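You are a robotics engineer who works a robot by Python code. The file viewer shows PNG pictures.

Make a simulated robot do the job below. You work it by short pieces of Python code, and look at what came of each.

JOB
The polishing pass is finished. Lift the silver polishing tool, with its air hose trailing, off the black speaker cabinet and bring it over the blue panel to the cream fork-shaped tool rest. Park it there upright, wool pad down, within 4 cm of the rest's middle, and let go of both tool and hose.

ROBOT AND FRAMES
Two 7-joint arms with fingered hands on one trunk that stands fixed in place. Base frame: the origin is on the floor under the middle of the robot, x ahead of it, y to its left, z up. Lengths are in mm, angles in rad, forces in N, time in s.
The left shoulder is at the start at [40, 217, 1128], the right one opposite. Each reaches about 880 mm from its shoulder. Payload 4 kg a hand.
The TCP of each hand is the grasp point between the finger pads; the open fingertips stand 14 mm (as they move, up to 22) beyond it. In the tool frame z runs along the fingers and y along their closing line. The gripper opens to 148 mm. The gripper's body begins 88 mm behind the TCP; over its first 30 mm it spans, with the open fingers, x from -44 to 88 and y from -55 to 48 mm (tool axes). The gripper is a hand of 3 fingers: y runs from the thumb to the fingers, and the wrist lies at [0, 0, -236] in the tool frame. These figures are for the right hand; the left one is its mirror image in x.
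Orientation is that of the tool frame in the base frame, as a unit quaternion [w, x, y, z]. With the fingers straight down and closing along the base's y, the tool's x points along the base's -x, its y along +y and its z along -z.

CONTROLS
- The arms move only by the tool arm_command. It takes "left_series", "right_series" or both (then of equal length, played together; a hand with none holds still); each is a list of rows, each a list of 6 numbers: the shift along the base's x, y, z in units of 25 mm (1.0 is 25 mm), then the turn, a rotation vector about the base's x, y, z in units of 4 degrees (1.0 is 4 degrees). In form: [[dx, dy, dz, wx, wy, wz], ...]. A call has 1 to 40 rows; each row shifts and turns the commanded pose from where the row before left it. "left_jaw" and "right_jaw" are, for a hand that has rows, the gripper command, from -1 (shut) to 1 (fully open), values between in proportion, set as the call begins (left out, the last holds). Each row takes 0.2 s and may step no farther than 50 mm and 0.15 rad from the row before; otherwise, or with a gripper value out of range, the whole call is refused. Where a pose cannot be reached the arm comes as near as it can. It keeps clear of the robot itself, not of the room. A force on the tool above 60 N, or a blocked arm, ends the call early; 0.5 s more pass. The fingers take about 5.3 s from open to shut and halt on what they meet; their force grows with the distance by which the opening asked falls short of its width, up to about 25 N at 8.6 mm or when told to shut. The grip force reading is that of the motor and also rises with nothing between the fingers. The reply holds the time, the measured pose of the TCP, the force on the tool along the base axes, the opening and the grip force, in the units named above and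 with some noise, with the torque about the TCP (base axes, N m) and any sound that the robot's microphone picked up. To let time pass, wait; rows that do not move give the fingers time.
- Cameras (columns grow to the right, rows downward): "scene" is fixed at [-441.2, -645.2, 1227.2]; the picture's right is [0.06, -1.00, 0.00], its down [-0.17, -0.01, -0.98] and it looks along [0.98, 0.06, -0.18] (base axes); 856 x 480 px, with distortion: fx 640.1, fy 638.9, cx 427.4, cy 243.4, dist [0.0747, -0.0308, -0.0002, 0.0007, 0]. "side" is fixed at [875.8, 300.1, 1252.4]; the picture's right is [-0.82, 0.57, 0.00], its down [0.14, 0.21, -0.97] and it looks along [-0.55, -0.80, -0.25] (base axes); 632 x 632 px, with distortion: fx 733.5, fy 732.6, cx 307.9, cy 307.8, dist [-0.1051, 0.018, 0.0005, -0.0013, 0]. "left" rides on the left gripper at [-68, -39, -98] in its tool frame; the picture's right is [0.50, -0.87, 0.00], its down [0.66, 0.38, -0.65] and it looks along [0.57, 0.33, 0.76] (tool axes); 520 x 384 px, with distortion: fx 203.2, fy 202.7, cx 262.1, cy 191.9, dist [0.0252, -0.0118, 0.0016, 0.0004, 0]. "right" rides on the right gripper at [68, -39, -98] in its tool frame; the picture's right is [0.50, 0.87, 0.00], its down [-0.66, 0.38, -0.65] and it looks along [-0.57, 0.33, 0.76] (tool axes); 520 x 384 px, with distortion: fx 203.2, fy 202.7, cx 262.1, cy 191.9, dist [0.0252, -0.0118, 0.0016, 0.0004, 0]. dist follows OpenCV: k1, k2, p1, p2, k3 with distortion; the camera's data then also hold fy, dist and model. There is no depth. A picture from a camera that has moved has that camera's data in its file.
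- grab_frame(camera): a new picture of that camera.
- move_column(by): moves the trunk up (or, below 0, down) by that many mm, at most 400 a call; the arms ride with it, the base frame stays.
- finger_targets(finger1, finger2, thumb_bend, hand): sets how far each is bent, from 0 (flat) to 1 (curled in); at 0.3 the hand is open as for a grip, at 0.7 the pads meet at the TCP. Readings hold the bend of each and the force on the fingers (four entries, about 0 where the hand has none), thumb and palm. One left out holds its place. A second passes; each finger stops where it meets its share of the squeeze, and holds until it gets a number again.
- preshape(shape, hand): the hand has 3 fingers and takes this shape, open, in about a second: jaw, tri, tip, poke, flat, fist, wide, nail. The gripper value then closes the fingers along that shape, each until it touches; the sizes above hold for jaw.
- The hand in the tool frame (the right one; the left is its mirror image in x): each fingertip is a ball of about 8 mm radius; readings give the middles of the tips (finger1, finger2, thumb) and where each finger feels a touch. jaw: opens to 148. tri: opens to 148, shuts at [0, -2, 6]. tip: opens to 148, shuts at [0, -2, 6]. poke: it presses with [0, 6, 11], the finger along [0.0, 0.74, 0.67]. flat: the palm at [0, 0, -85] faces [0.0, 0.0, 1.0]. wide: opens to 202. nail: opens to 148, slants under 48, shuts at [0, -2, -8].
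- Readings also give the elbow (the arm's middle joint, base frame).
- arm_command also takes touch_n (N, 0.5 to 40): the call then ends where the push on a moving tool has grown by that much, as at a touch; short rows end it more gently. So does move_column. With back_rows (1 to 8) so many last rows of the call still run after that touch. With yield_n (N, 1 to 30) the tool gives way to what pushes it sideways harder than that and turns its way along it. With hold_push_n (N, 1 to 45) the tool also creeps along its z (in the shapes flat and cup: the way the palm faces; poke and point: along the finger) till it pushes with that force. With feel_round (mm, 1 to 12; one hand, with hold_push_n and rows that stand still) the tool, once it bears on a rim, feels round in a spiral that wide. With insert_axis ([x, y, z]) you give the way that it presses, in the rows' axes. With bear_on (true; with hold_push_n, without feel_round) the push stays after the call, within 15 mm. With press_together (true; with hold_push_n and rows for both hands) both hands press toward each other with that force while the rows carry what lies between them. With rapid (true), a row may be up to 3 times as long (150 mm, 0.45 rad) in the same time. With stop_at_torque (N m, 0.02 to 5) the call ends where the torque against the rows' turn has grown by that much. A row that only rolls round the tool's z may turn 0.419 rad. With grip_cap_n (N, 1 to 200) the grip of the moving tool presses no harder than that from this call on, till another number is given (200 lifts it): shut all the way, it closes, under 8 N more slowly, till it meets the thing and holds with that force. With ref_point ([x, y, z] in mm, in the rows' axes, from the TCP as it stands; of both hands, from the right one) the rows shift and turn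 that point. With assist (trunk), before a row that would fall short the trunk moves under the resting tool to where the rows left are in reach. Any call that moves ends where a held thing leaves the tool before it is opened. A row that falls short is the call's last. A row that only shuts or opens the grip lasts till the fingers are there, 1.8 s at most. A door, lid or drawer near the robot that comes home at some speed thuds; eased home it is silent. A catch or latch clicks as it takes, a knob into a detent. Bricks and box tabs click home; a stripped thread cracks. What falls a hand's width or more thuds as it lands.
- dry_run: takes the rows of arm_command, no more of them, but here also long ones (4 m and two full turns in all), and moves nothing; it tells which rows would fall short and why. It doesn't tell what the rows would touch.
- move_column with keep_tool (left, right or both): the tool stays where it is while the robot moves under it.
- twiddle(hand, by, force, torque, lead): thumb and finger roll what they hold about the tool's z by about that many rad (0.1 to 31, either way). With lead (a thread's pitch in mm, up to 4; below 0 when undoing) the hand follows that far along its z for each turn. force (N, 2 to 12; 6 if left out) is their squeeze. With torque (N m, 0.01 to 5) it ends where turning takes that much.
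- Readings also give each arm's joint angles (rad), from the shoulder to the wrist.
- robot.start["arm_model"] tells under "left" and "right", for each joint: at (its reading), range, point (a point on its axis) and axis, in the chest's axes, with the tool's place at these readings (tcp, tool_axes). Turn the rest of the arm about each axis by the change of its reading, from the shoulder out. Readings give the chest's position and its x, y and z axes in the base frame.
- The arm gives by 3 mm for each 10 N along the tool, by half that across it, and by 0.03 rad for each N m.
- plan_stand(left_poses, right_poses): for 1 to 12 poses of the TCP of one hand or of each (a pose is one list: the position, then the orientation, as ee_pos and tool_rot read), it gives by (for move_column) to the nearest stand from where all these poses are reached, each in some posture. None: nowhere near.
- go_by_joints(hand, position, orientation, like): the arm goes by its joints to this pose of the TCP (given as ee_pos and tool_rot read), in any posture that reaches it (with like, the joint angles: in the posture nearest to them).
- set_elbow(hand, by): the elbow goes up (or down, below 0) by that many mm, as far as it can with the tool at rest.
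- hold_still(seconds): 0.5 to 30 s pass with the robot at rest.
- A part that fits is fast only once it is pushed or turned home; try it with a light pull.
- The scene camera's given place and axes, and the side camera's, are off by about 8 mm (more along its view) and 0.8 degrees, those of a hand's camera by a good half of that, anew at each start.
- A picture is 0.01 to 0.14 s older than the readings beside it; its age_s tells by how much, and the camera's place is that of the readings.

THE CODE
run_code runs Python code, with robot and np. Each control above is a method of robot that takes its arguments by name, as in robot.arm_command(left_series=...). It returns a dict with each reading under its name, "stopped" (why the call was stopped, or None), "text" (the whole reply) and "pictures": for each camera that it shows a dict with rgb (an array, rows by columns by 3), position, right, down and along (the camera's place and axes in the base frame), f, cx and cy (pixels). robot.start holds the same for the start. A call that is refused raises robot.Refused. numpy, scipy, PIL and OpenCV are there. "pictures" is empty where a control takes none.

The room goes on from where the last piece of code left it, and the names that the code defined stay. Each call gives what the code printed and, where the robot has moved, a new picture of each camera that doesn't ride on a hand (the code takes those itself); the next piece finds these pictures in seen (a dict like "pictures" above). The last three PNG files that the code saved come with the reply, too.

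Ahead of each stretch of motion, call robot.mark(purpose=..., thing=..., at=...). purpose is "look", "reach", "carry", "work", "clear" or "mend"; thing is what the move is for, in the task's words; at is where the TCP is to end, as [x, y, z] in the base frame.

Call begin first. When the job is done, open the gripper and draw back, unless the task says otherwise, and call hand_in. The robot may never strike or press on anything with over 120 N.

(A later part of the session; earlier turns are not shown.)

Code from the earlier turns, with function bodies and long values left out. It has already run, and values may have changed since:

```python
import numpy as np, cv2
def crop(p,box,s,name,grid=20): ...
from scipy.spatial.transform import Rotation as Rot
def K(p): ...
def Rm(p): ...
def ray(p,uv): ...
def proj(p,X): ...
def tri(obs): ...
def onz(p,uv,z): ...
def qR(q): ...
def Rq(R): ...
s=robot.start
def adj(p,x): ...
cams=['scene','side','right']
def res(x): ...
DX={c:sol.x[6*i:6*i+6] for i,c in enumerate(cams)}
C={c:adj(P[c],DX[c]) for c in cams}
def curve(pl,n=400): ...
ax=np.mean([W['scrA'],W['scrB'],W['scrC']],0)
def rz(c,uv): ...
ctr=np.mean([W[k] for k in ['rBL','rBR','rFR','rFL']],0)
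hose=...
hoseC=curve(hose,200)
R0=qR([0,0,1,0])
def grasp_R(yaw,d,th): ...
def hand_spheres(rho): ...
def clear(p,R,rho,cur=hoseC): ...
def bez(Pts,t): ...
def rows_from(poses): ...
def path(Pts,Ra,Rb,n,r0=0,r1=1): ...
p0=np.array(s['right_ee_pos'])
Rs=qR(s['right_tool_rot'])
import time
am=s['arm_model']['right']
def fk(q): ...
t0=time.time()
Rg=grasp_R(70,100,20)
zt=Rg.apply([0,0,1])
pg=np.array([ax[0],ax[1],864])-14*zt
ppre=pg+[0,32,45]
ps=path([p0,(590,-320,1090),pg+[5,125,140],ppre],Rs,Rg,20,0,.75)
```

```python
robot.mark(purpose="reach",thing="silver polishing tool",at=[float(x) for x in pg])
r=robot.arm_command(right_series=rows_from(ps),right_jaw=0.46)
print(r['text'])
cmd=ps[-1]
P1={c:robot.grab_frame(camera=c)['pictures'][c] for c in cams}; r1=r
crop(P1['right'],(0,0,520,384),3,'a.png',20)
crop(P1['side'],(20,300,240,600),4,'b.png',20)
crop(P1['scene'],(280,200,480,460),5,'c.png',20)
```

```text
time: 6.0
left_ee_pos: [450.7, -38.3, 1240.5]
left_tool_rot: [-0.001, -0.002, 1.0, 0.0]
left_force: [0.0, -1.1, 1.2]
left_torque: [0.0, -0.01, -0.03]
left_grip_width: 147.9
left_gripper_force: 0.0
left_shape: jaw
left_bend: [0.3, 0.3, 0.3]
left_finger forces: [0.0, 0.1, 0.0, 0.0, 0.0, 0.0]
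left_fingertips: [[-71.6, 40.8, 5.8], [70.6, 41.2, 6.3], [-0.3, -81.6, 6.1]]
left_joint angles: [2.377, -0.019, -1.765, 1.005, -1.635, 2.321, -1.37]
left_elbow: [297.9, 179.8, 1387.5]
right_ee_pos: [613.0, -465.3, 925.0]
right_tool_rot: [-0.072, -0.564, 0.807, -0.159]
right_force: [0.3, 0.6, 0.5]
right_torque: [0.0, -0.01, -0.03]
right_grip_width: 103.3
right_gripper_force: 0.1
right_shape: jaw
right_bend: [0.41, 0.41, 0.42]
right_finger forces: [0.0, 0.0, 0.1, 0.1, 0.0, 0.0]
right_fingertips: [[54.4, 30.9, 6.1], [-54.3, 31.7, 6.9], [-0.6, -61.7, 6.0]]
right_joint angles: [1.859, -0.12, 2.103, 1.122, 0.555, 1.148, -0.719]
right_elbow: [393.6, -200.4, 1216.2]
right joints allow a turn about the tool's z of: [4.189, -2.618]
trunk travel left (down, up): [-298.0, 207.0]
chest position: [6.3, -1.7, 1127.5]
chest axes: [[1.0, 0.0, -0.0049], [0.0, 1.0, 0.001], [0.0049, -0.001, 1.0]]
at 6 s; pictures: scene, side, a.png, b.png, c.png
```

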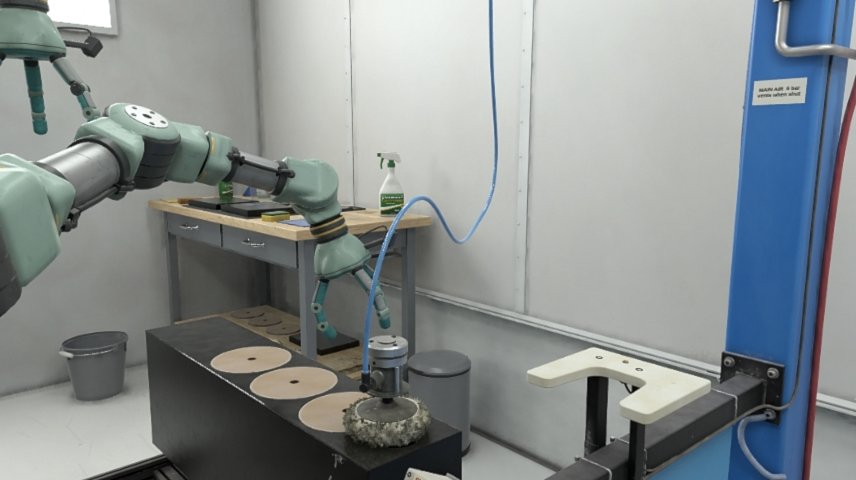

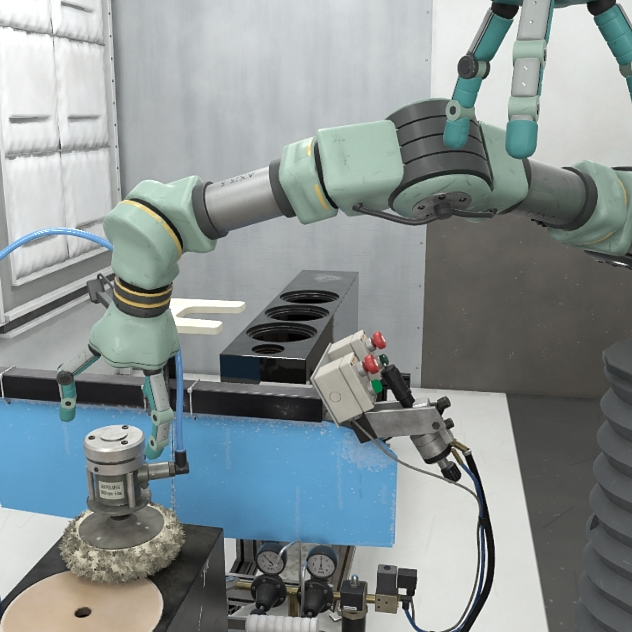

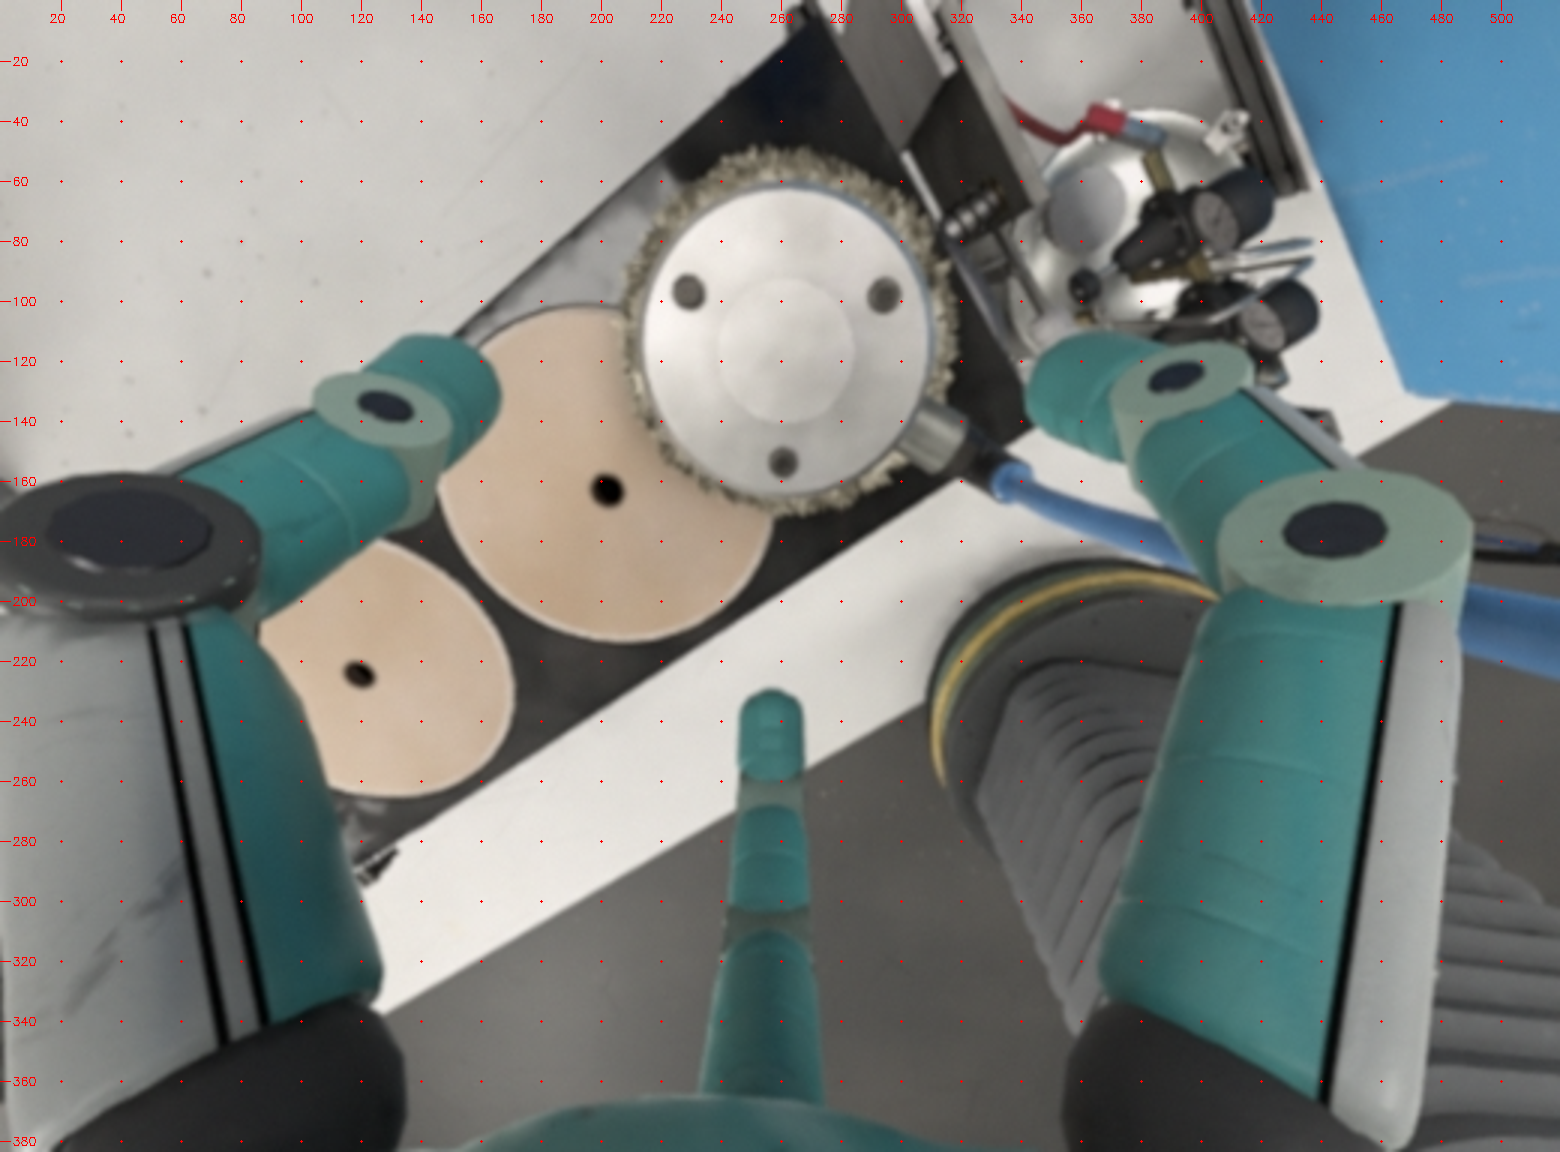

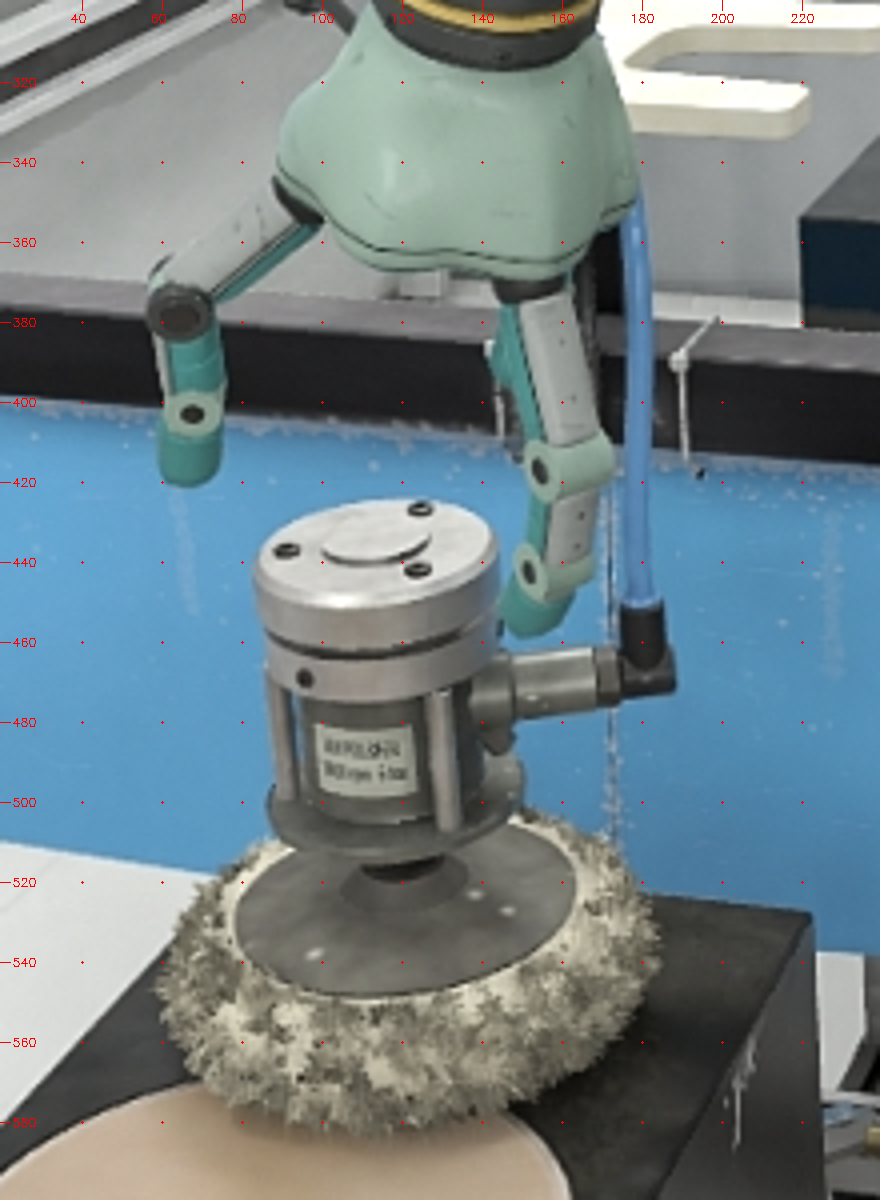

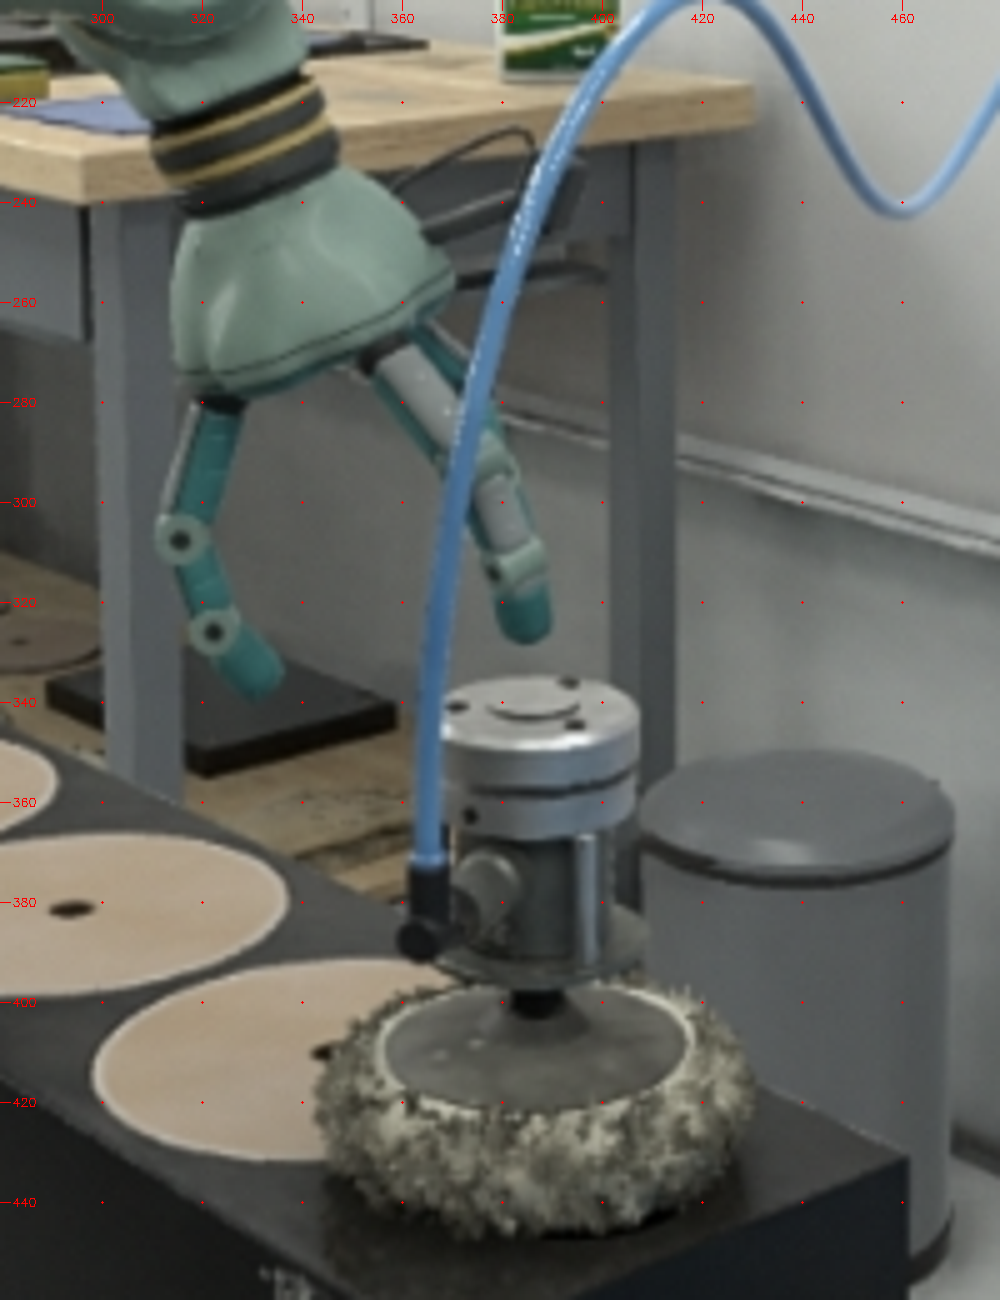

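```python
def tips(r): return np.array(r['right_ee_pos'])+qR(r['right_tool_rot']).apply(np.array(r['right_fingertips']))
Cr=adj(P1['right'],DX['right'])
for cam in (Cr,P1['right']):
    Xs=np.array([onz(cam,uv,882.5) for uv in [(294.3,98),(260.5,153.7),(229,96.7)]]); print(Xs,Xs.mean(0),np.linalg.norm(Xs-Xs.mean(0),axis=1))
T=tips(r1); print(T)
print(proj(C['scene'],T),proj(C['side'],T),proj(Cr,T),proj(P1['right'],T))
print(tri([(C['scene'],(331,334)),(C['side'],(151.5,451.5))]),tri([(C['scene'],(385,320)),(C['side'],(66.5,414.5))]))
print(np.degrees((qR(r1['right_tool_rot'])*Rg.inv()).as_rotvec()),cmd[0]-r1['right_ee_pos'])
```

```text
[[ 596.4 -519.5  882.5]
 [ 613.3 -476.1  882.5]
 [ 642.4 -512.2  882.5]] [ 617.4 -502.6  882.5] [26.9 26.8 26.8]
[[ 599.9 -519.5  882.5]
 [ 617.1 -475.8  882.5]
 [ 646.4 -512.3  882.5]] [ 621.2 -502.5  882.5] [27.2 27.  27.1]
[[ 565.3 -506.   929.9]
 [ 603.  -409.5  896.9]
 [ 671.2 -486.1  930. ]]
[[384.6 321.9]
 [331.2 333.3]
 [381.1 305. ]] [[148.7 388.9]
 [152.1 449.6]
 [ 67.8 412.3]] [[359.3 129.8]
 [258.8 237.3]
 [155.4 131.9]] [[364.7 130.5]
 [263.5 236.9]
 [163.9 133.2]]
(array([ 604.2, -408.8,  895.2]), [0.1, 0.1]) (array([ 665.8, -498.1,  913. ]), [9.7, 9.7])
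[-0.1 -0.3 -0.1] [ 1.9 -0.1 -2.8]
at 6 s; pictures: none, as the robot has not moved
```

```python
ax=np.array([616.5,-502.5,882.5])
pg=np.array([ax[0],ax[1],863])-6*zt
ps=path([cmd[0],pg-25*zt,pg],Rg,Rg,7)
r=robot.arm_command(right_series=rows_from(ps))
def show(r): print('\n'.join(l for l in r['text'].split('\n') if not l.startswith('left_')), '\nstopped:',r['stopped'])
show(r); cmd=ps[-1]; print(pg,tips(r),tips(r).mean(0))
P2={c:robot.grab_frame(camera=c)['pictures'][c] for c in cams}; r2=r
crop(P2['right'],(0,0,520,384),2,'a.png',20)
crop(P2['side'],(40,360,220,560),5,'b.png',20)
crop(P2['scene'],(320,280,460,420),7,'c.png',20)
```

```text
time: 8.0
right_ee_pos: [613.4, -498.8, 871.5]
right_tool_rot: [-0.072, -0.564, 0.807, -0.159]
right_force: [0.0, -0.1, 0.0]
right_torque: [-0.01, -0.02, 0.02]
right_grip_width: 103.3
right_gripper_force: 0.0
right_shape: jaw
right_bend: [0.41, 0.41, 0.42]
right_finger forces: [0.0, 0.0, 0.0, 0.0, 0.0, 0.0]
right_fingertips: [[54.4, 30.9, 6.1], [-54.3, 31.7, 6.9], [-0.6, -61.7, 6.0]]
right_joint angles: [1.752, -0.028, 2.114, 1.035, 0.614, 1.08, -0.71]
right_elbow: [401.2, -232.0, 1179.0]
right joints allow a turn about the tool's z of: [4.014, -2.618]
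trunk travel left (down, up): [-298.0, 207.0]
chest position: [5.3, -1.6, 1126.7]
chest axes: [[1.0, 0.0, -0.005], [0.0, 1.0, 0.0012], [0.005, -0.0012, 1.0]] 
stopped: None
[ 616.1 -500.5  868.6] [[ 565.7 -539.5  876.4]
 [ 603.4 -443.   843.4]
 [ 671.6 -519.6  876.5]] [ 613.6 -500.7  865.5]
at 8 s; pictures: scene, side, a.png, b.png, c.png
```

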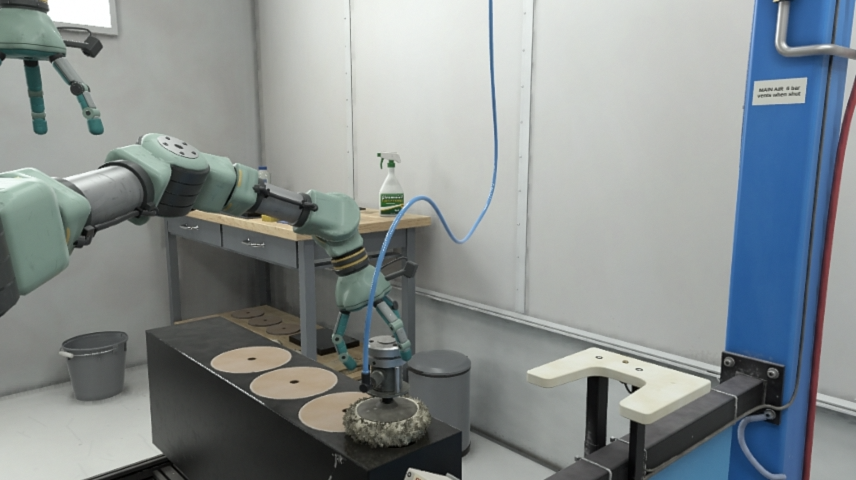

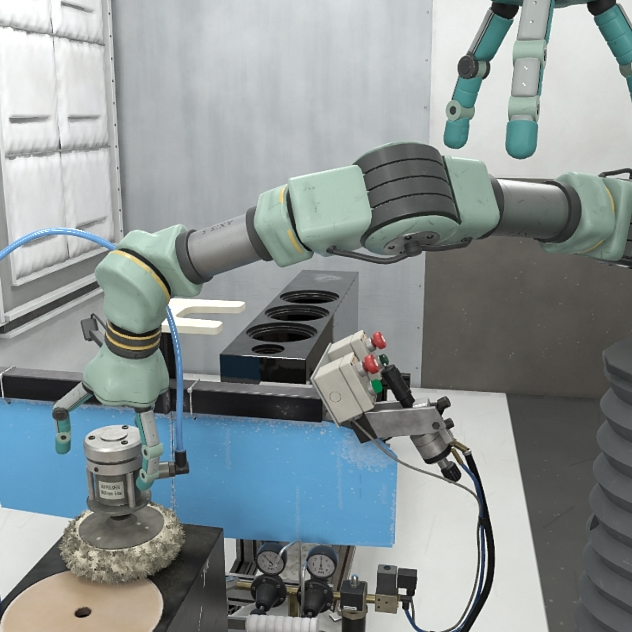

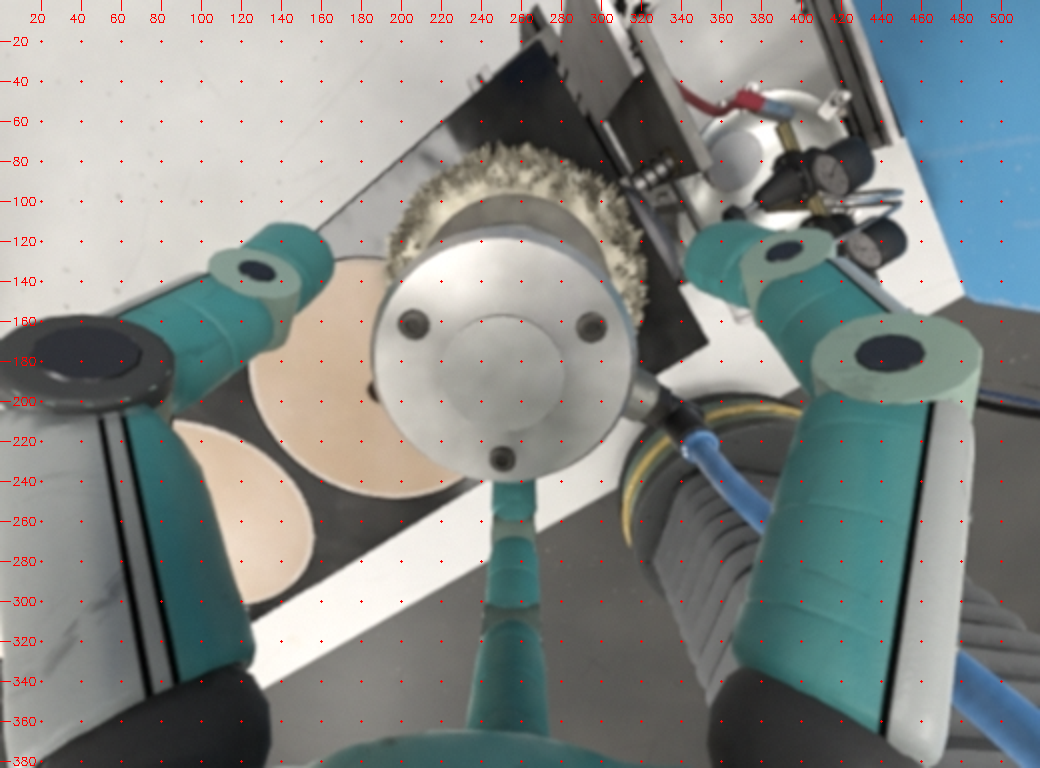

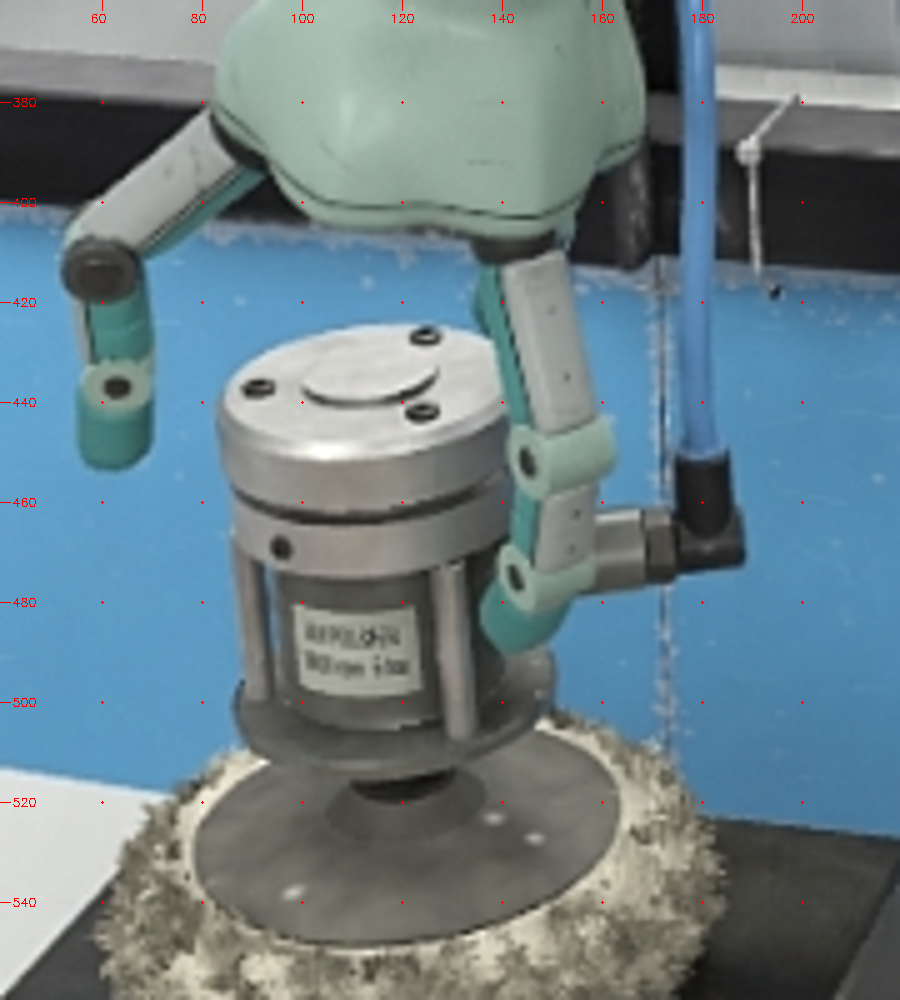

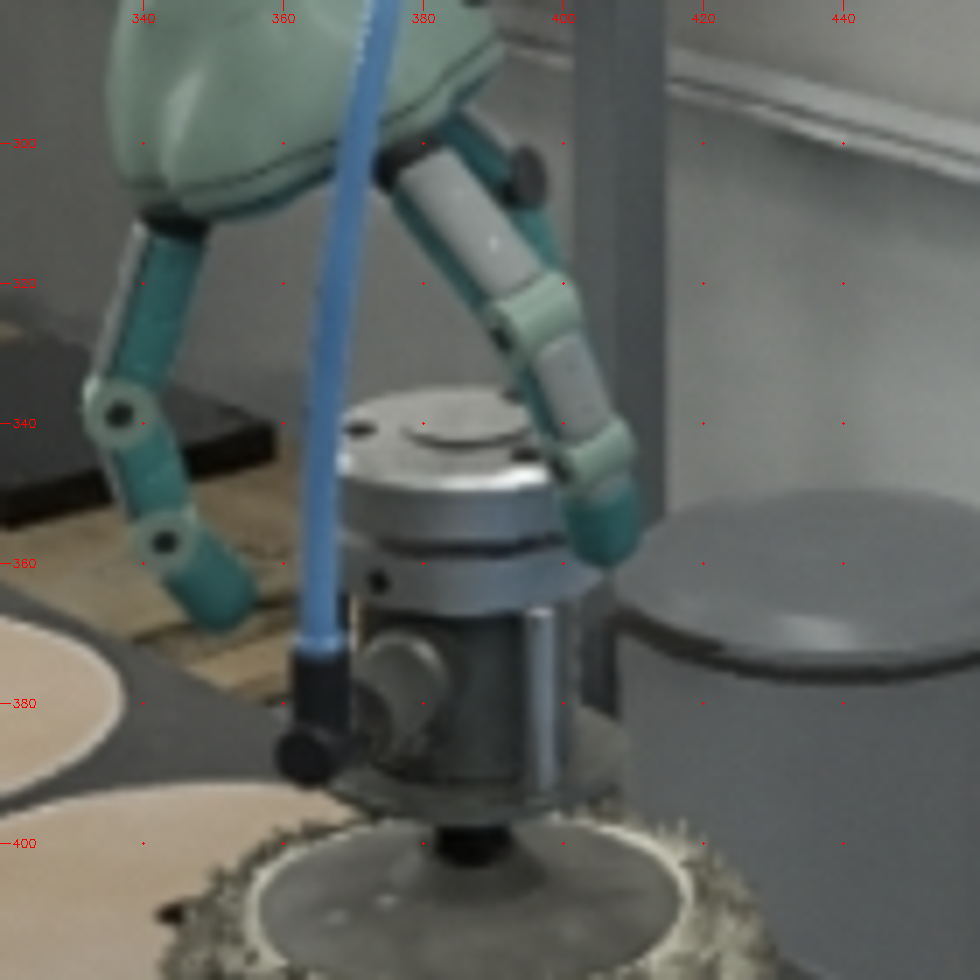

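```python
d=np.array([3.2,-1.6,-2.0])
rows=[[*map(float,d/50),0,0,0]]*2+[[0]*6]*7
r=robot.arm_command(right_series=rows,right_jaw=-1)
show(r); cmd=(cmd[0]+d,cmd[1]); print(tips(r),tips(r).mean(0))
P3={c:robot.grab_frame(camera=c)['pictures'][c] for c in cams}; r3=r
crop(P3['right'],(0,0,520,384),2,'a.png',20)
crop(P3['side'],(40,390,220,590),5,'b.png',20)
crop(P3['scene'],(320,300,460,460),7,'c.png',20)
```

```text
time: 10.4
right_ee_pos: [616.8, -500.2, 870.2]
right_tool_rot: [-0.068, -0.564, 0.809, -0.152]
right_force: [1.0, 0.1, 1.8]
right_mean force: [0.07, 0.25, 0.14]
right_torque: [0.69, 0.02, -0.03]
right_grip_width: 66.8
right_gripper_force: 25.2
right_shape: jaw
right_bend: [0.52, 0.52, 0.53]
right_finger forces: [22.0, 24.2, 0.1, 0.0, 21.3, 0.0]
right_fingertips: [[37.3, 20.7, 5.2], [-37.7, 20.8, 4.6], [0.1, -38.6, 5.1]]
right_touch: [[32.7, 18.7, 5.1], [-36.6, 22.4, 10.5], [0.2, -33.6, 4.8]]
right_joint angles: [1.745, -0.009, 2.114, 0.995, 0.604, 1.11, -0.709]
right_elbow: [403.0, -238.5, 1175.6]
right joints allow a turn about the tool's z of: [4.014, -2.618]
trunk travel left (down, up): [-298.0, 207.0]
chest position: [5.3, -1.6, 1126.7]
chest axes: [[1.0, 0.0001, -0.005], [-0.0001, 1.0, 0.0011], [0.005, -0.0011, 1.0]] 
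stopped: None
[[ 584.6 -528.6  872.3]
 [ 611.1 -461.5  851.7]
 [ 653.1 -514.2  871.9]] [ 616.2 -501.4  865.3]
at 10 s; pictures: scene, side, a.png, b.png, c.png
```

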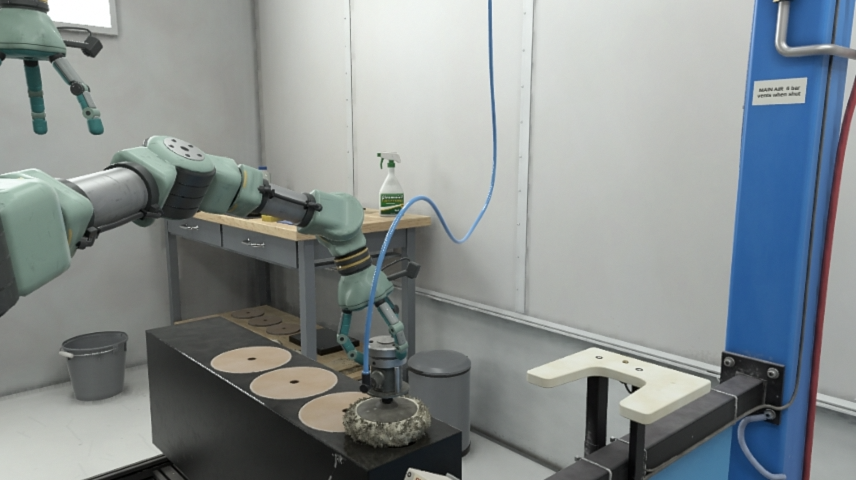

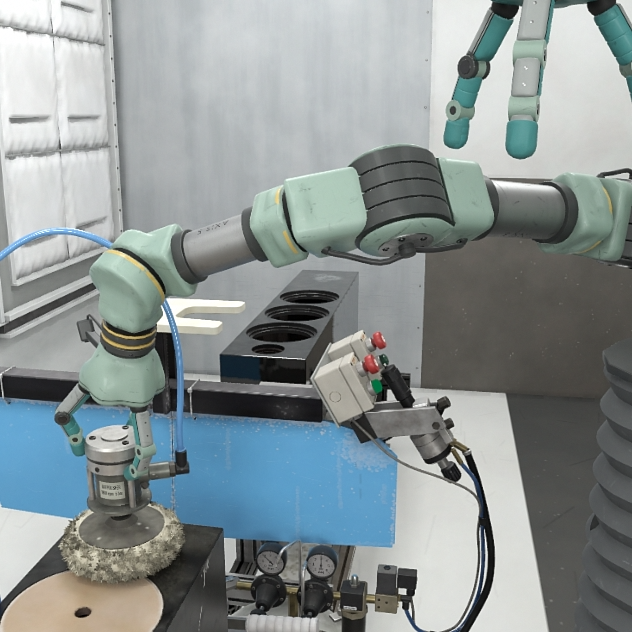

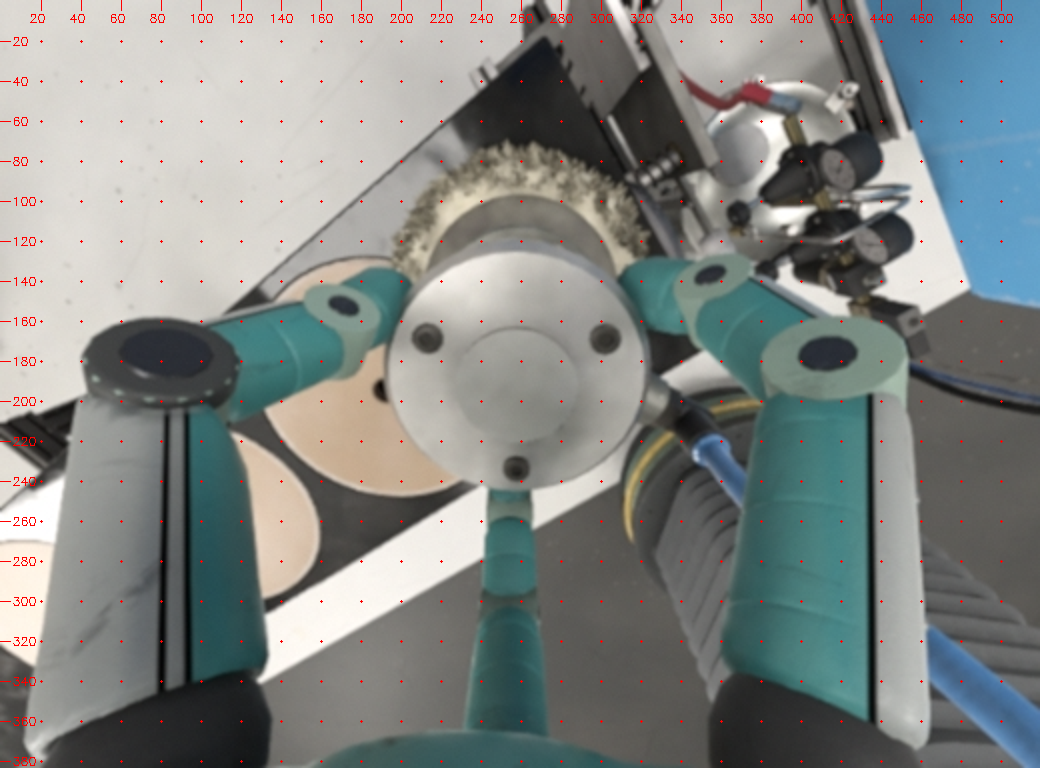

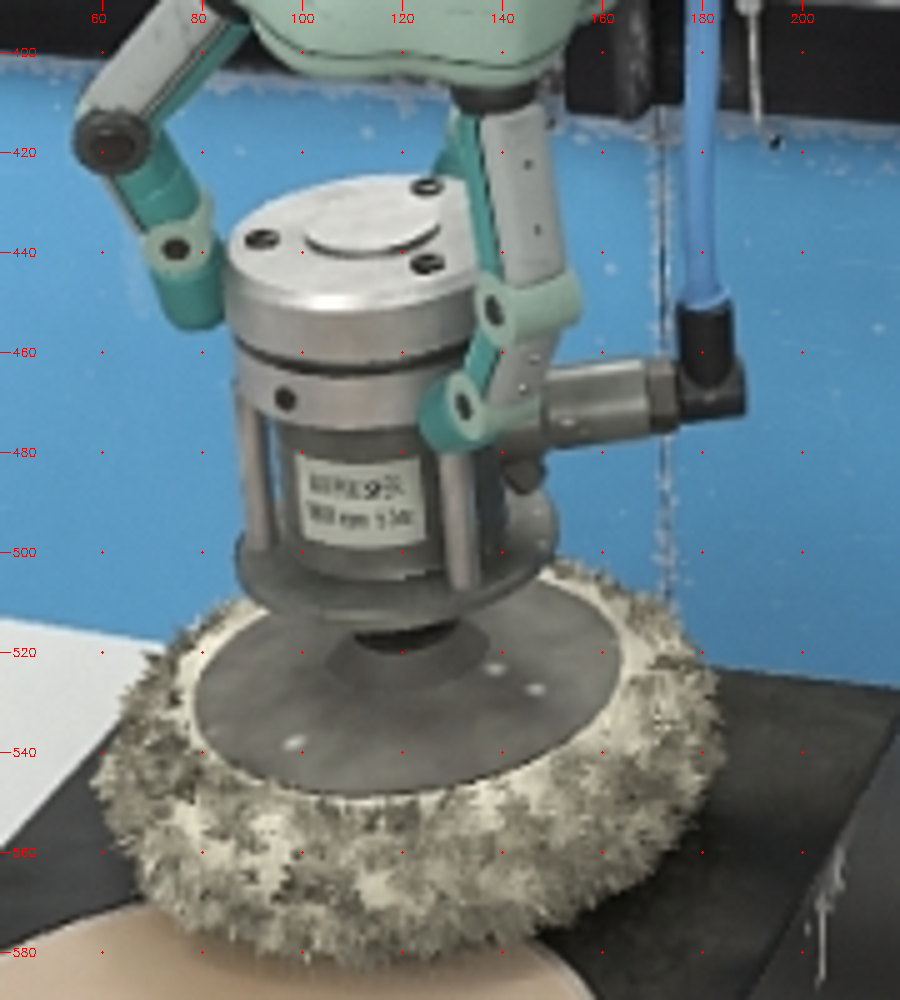

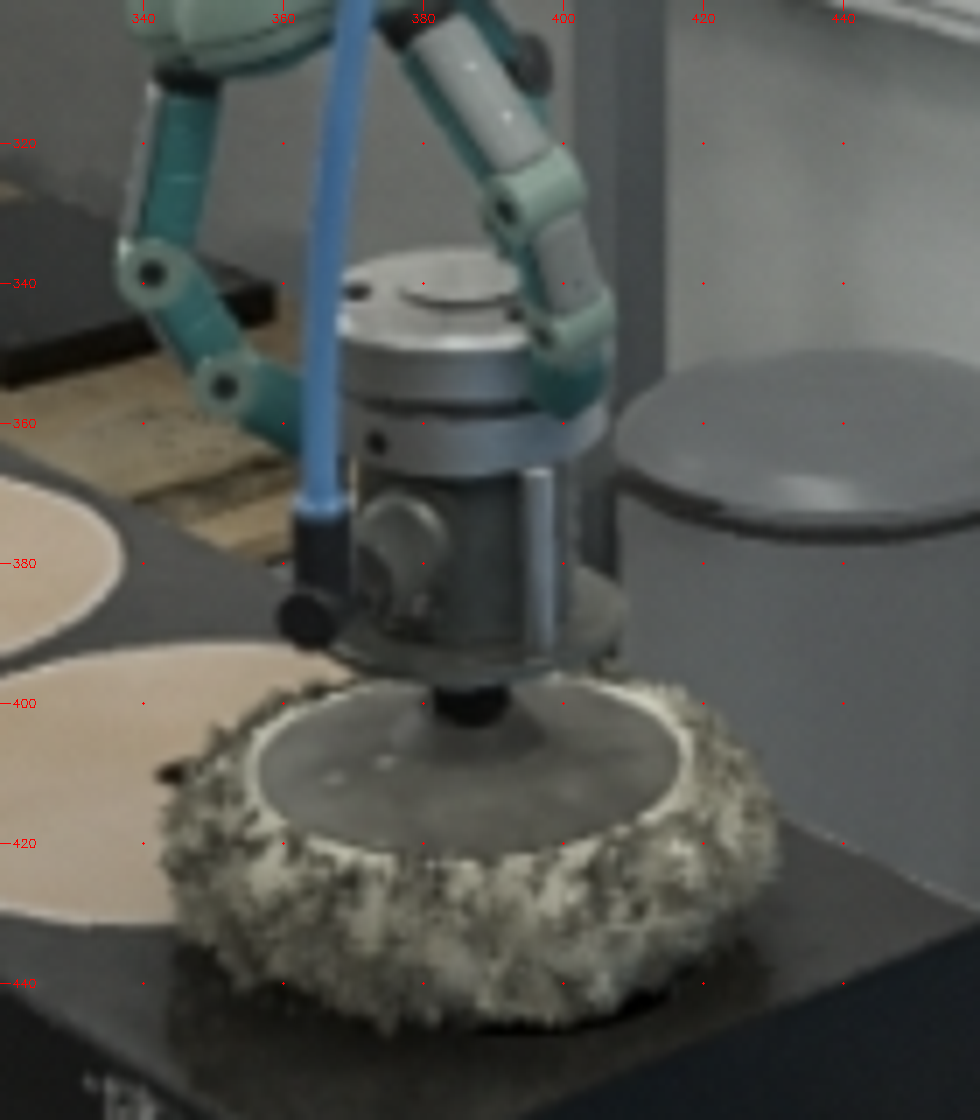

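```python
robot.mark(purpose="carry",thing="silver polishing tool",at=[358.0,-828.0,1081.0])
ps=path([cmd[0],cmd[0]+[0,0,45]],Rg,Rg,7)
r=robot.arm_command(right_series=rows_from(ps))
show(r); cmd=ps[-1]; print(tips(r),tips(r).mean(0))
P4={c:robot.grab_frame(camera=c)['pictures'][c] for c in cams}; r4=r
crop(P4['right'],(0,0,520,384),2,'a.png',20)
crop(P4['side'],(40,370,220,590),5,'b.png',20)
crop(P4['scene'],(320,290,460,460),7,'c.png',20)
```

```text
time: 13.1
right_ee_pos: [617.0, -500.7, 912.2]
right_tool_rot: [-0.072, -0.563, 0.808, -0.157]
right_force: [0.3, 0.1, -9.9]
right_torque: [0.03, -0.1, 0.03]
right_grip_width: 64.5
right_gripper_force: 24.8
right_shape: jaw
right_bend: [0.51, 0.52, 0.54]
right_finger forces: [25.5, 17.2, 0.0, 0.1, 21.1, 0.1]
right_fingertips: [[38.4, 20.9, 6.0], [-36.3, 20.9, 4.9], [0.0, -36.1, 4.9]]
right_touch: [[34.6, 18.7, 4.7], [-29.8, 20.1, 6.3], [0.2, -32.8, 4.9]]
right_joint angles: [1.815, -0.028, 2.08, 1.021, 0.56, 1.168, -0.74]
right_elbow: [397.3, -231.6, 1203.8]
right joints allow a turn about the tool's z of: [4.014, -2.618]
trunk travel left (down, up): [-298.0, 207.0]
chest position: [5.9, -1.9, 1127.2]
chest axes: [[1.0, 0.0, -0.0064], [0.0, 1.0, 0.0023], [0.0064, -0.0023, 1.0]] 
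stopped: None
[[ 584.2 -530.2  914.2]
 [ 610.7 -463.5  893.3]
 [ 651.  -513.8  913.8]] [ 615.3 -502.5  907.1]
at 13 s; pictures: scene, side, a.png, b.png, c.png
```

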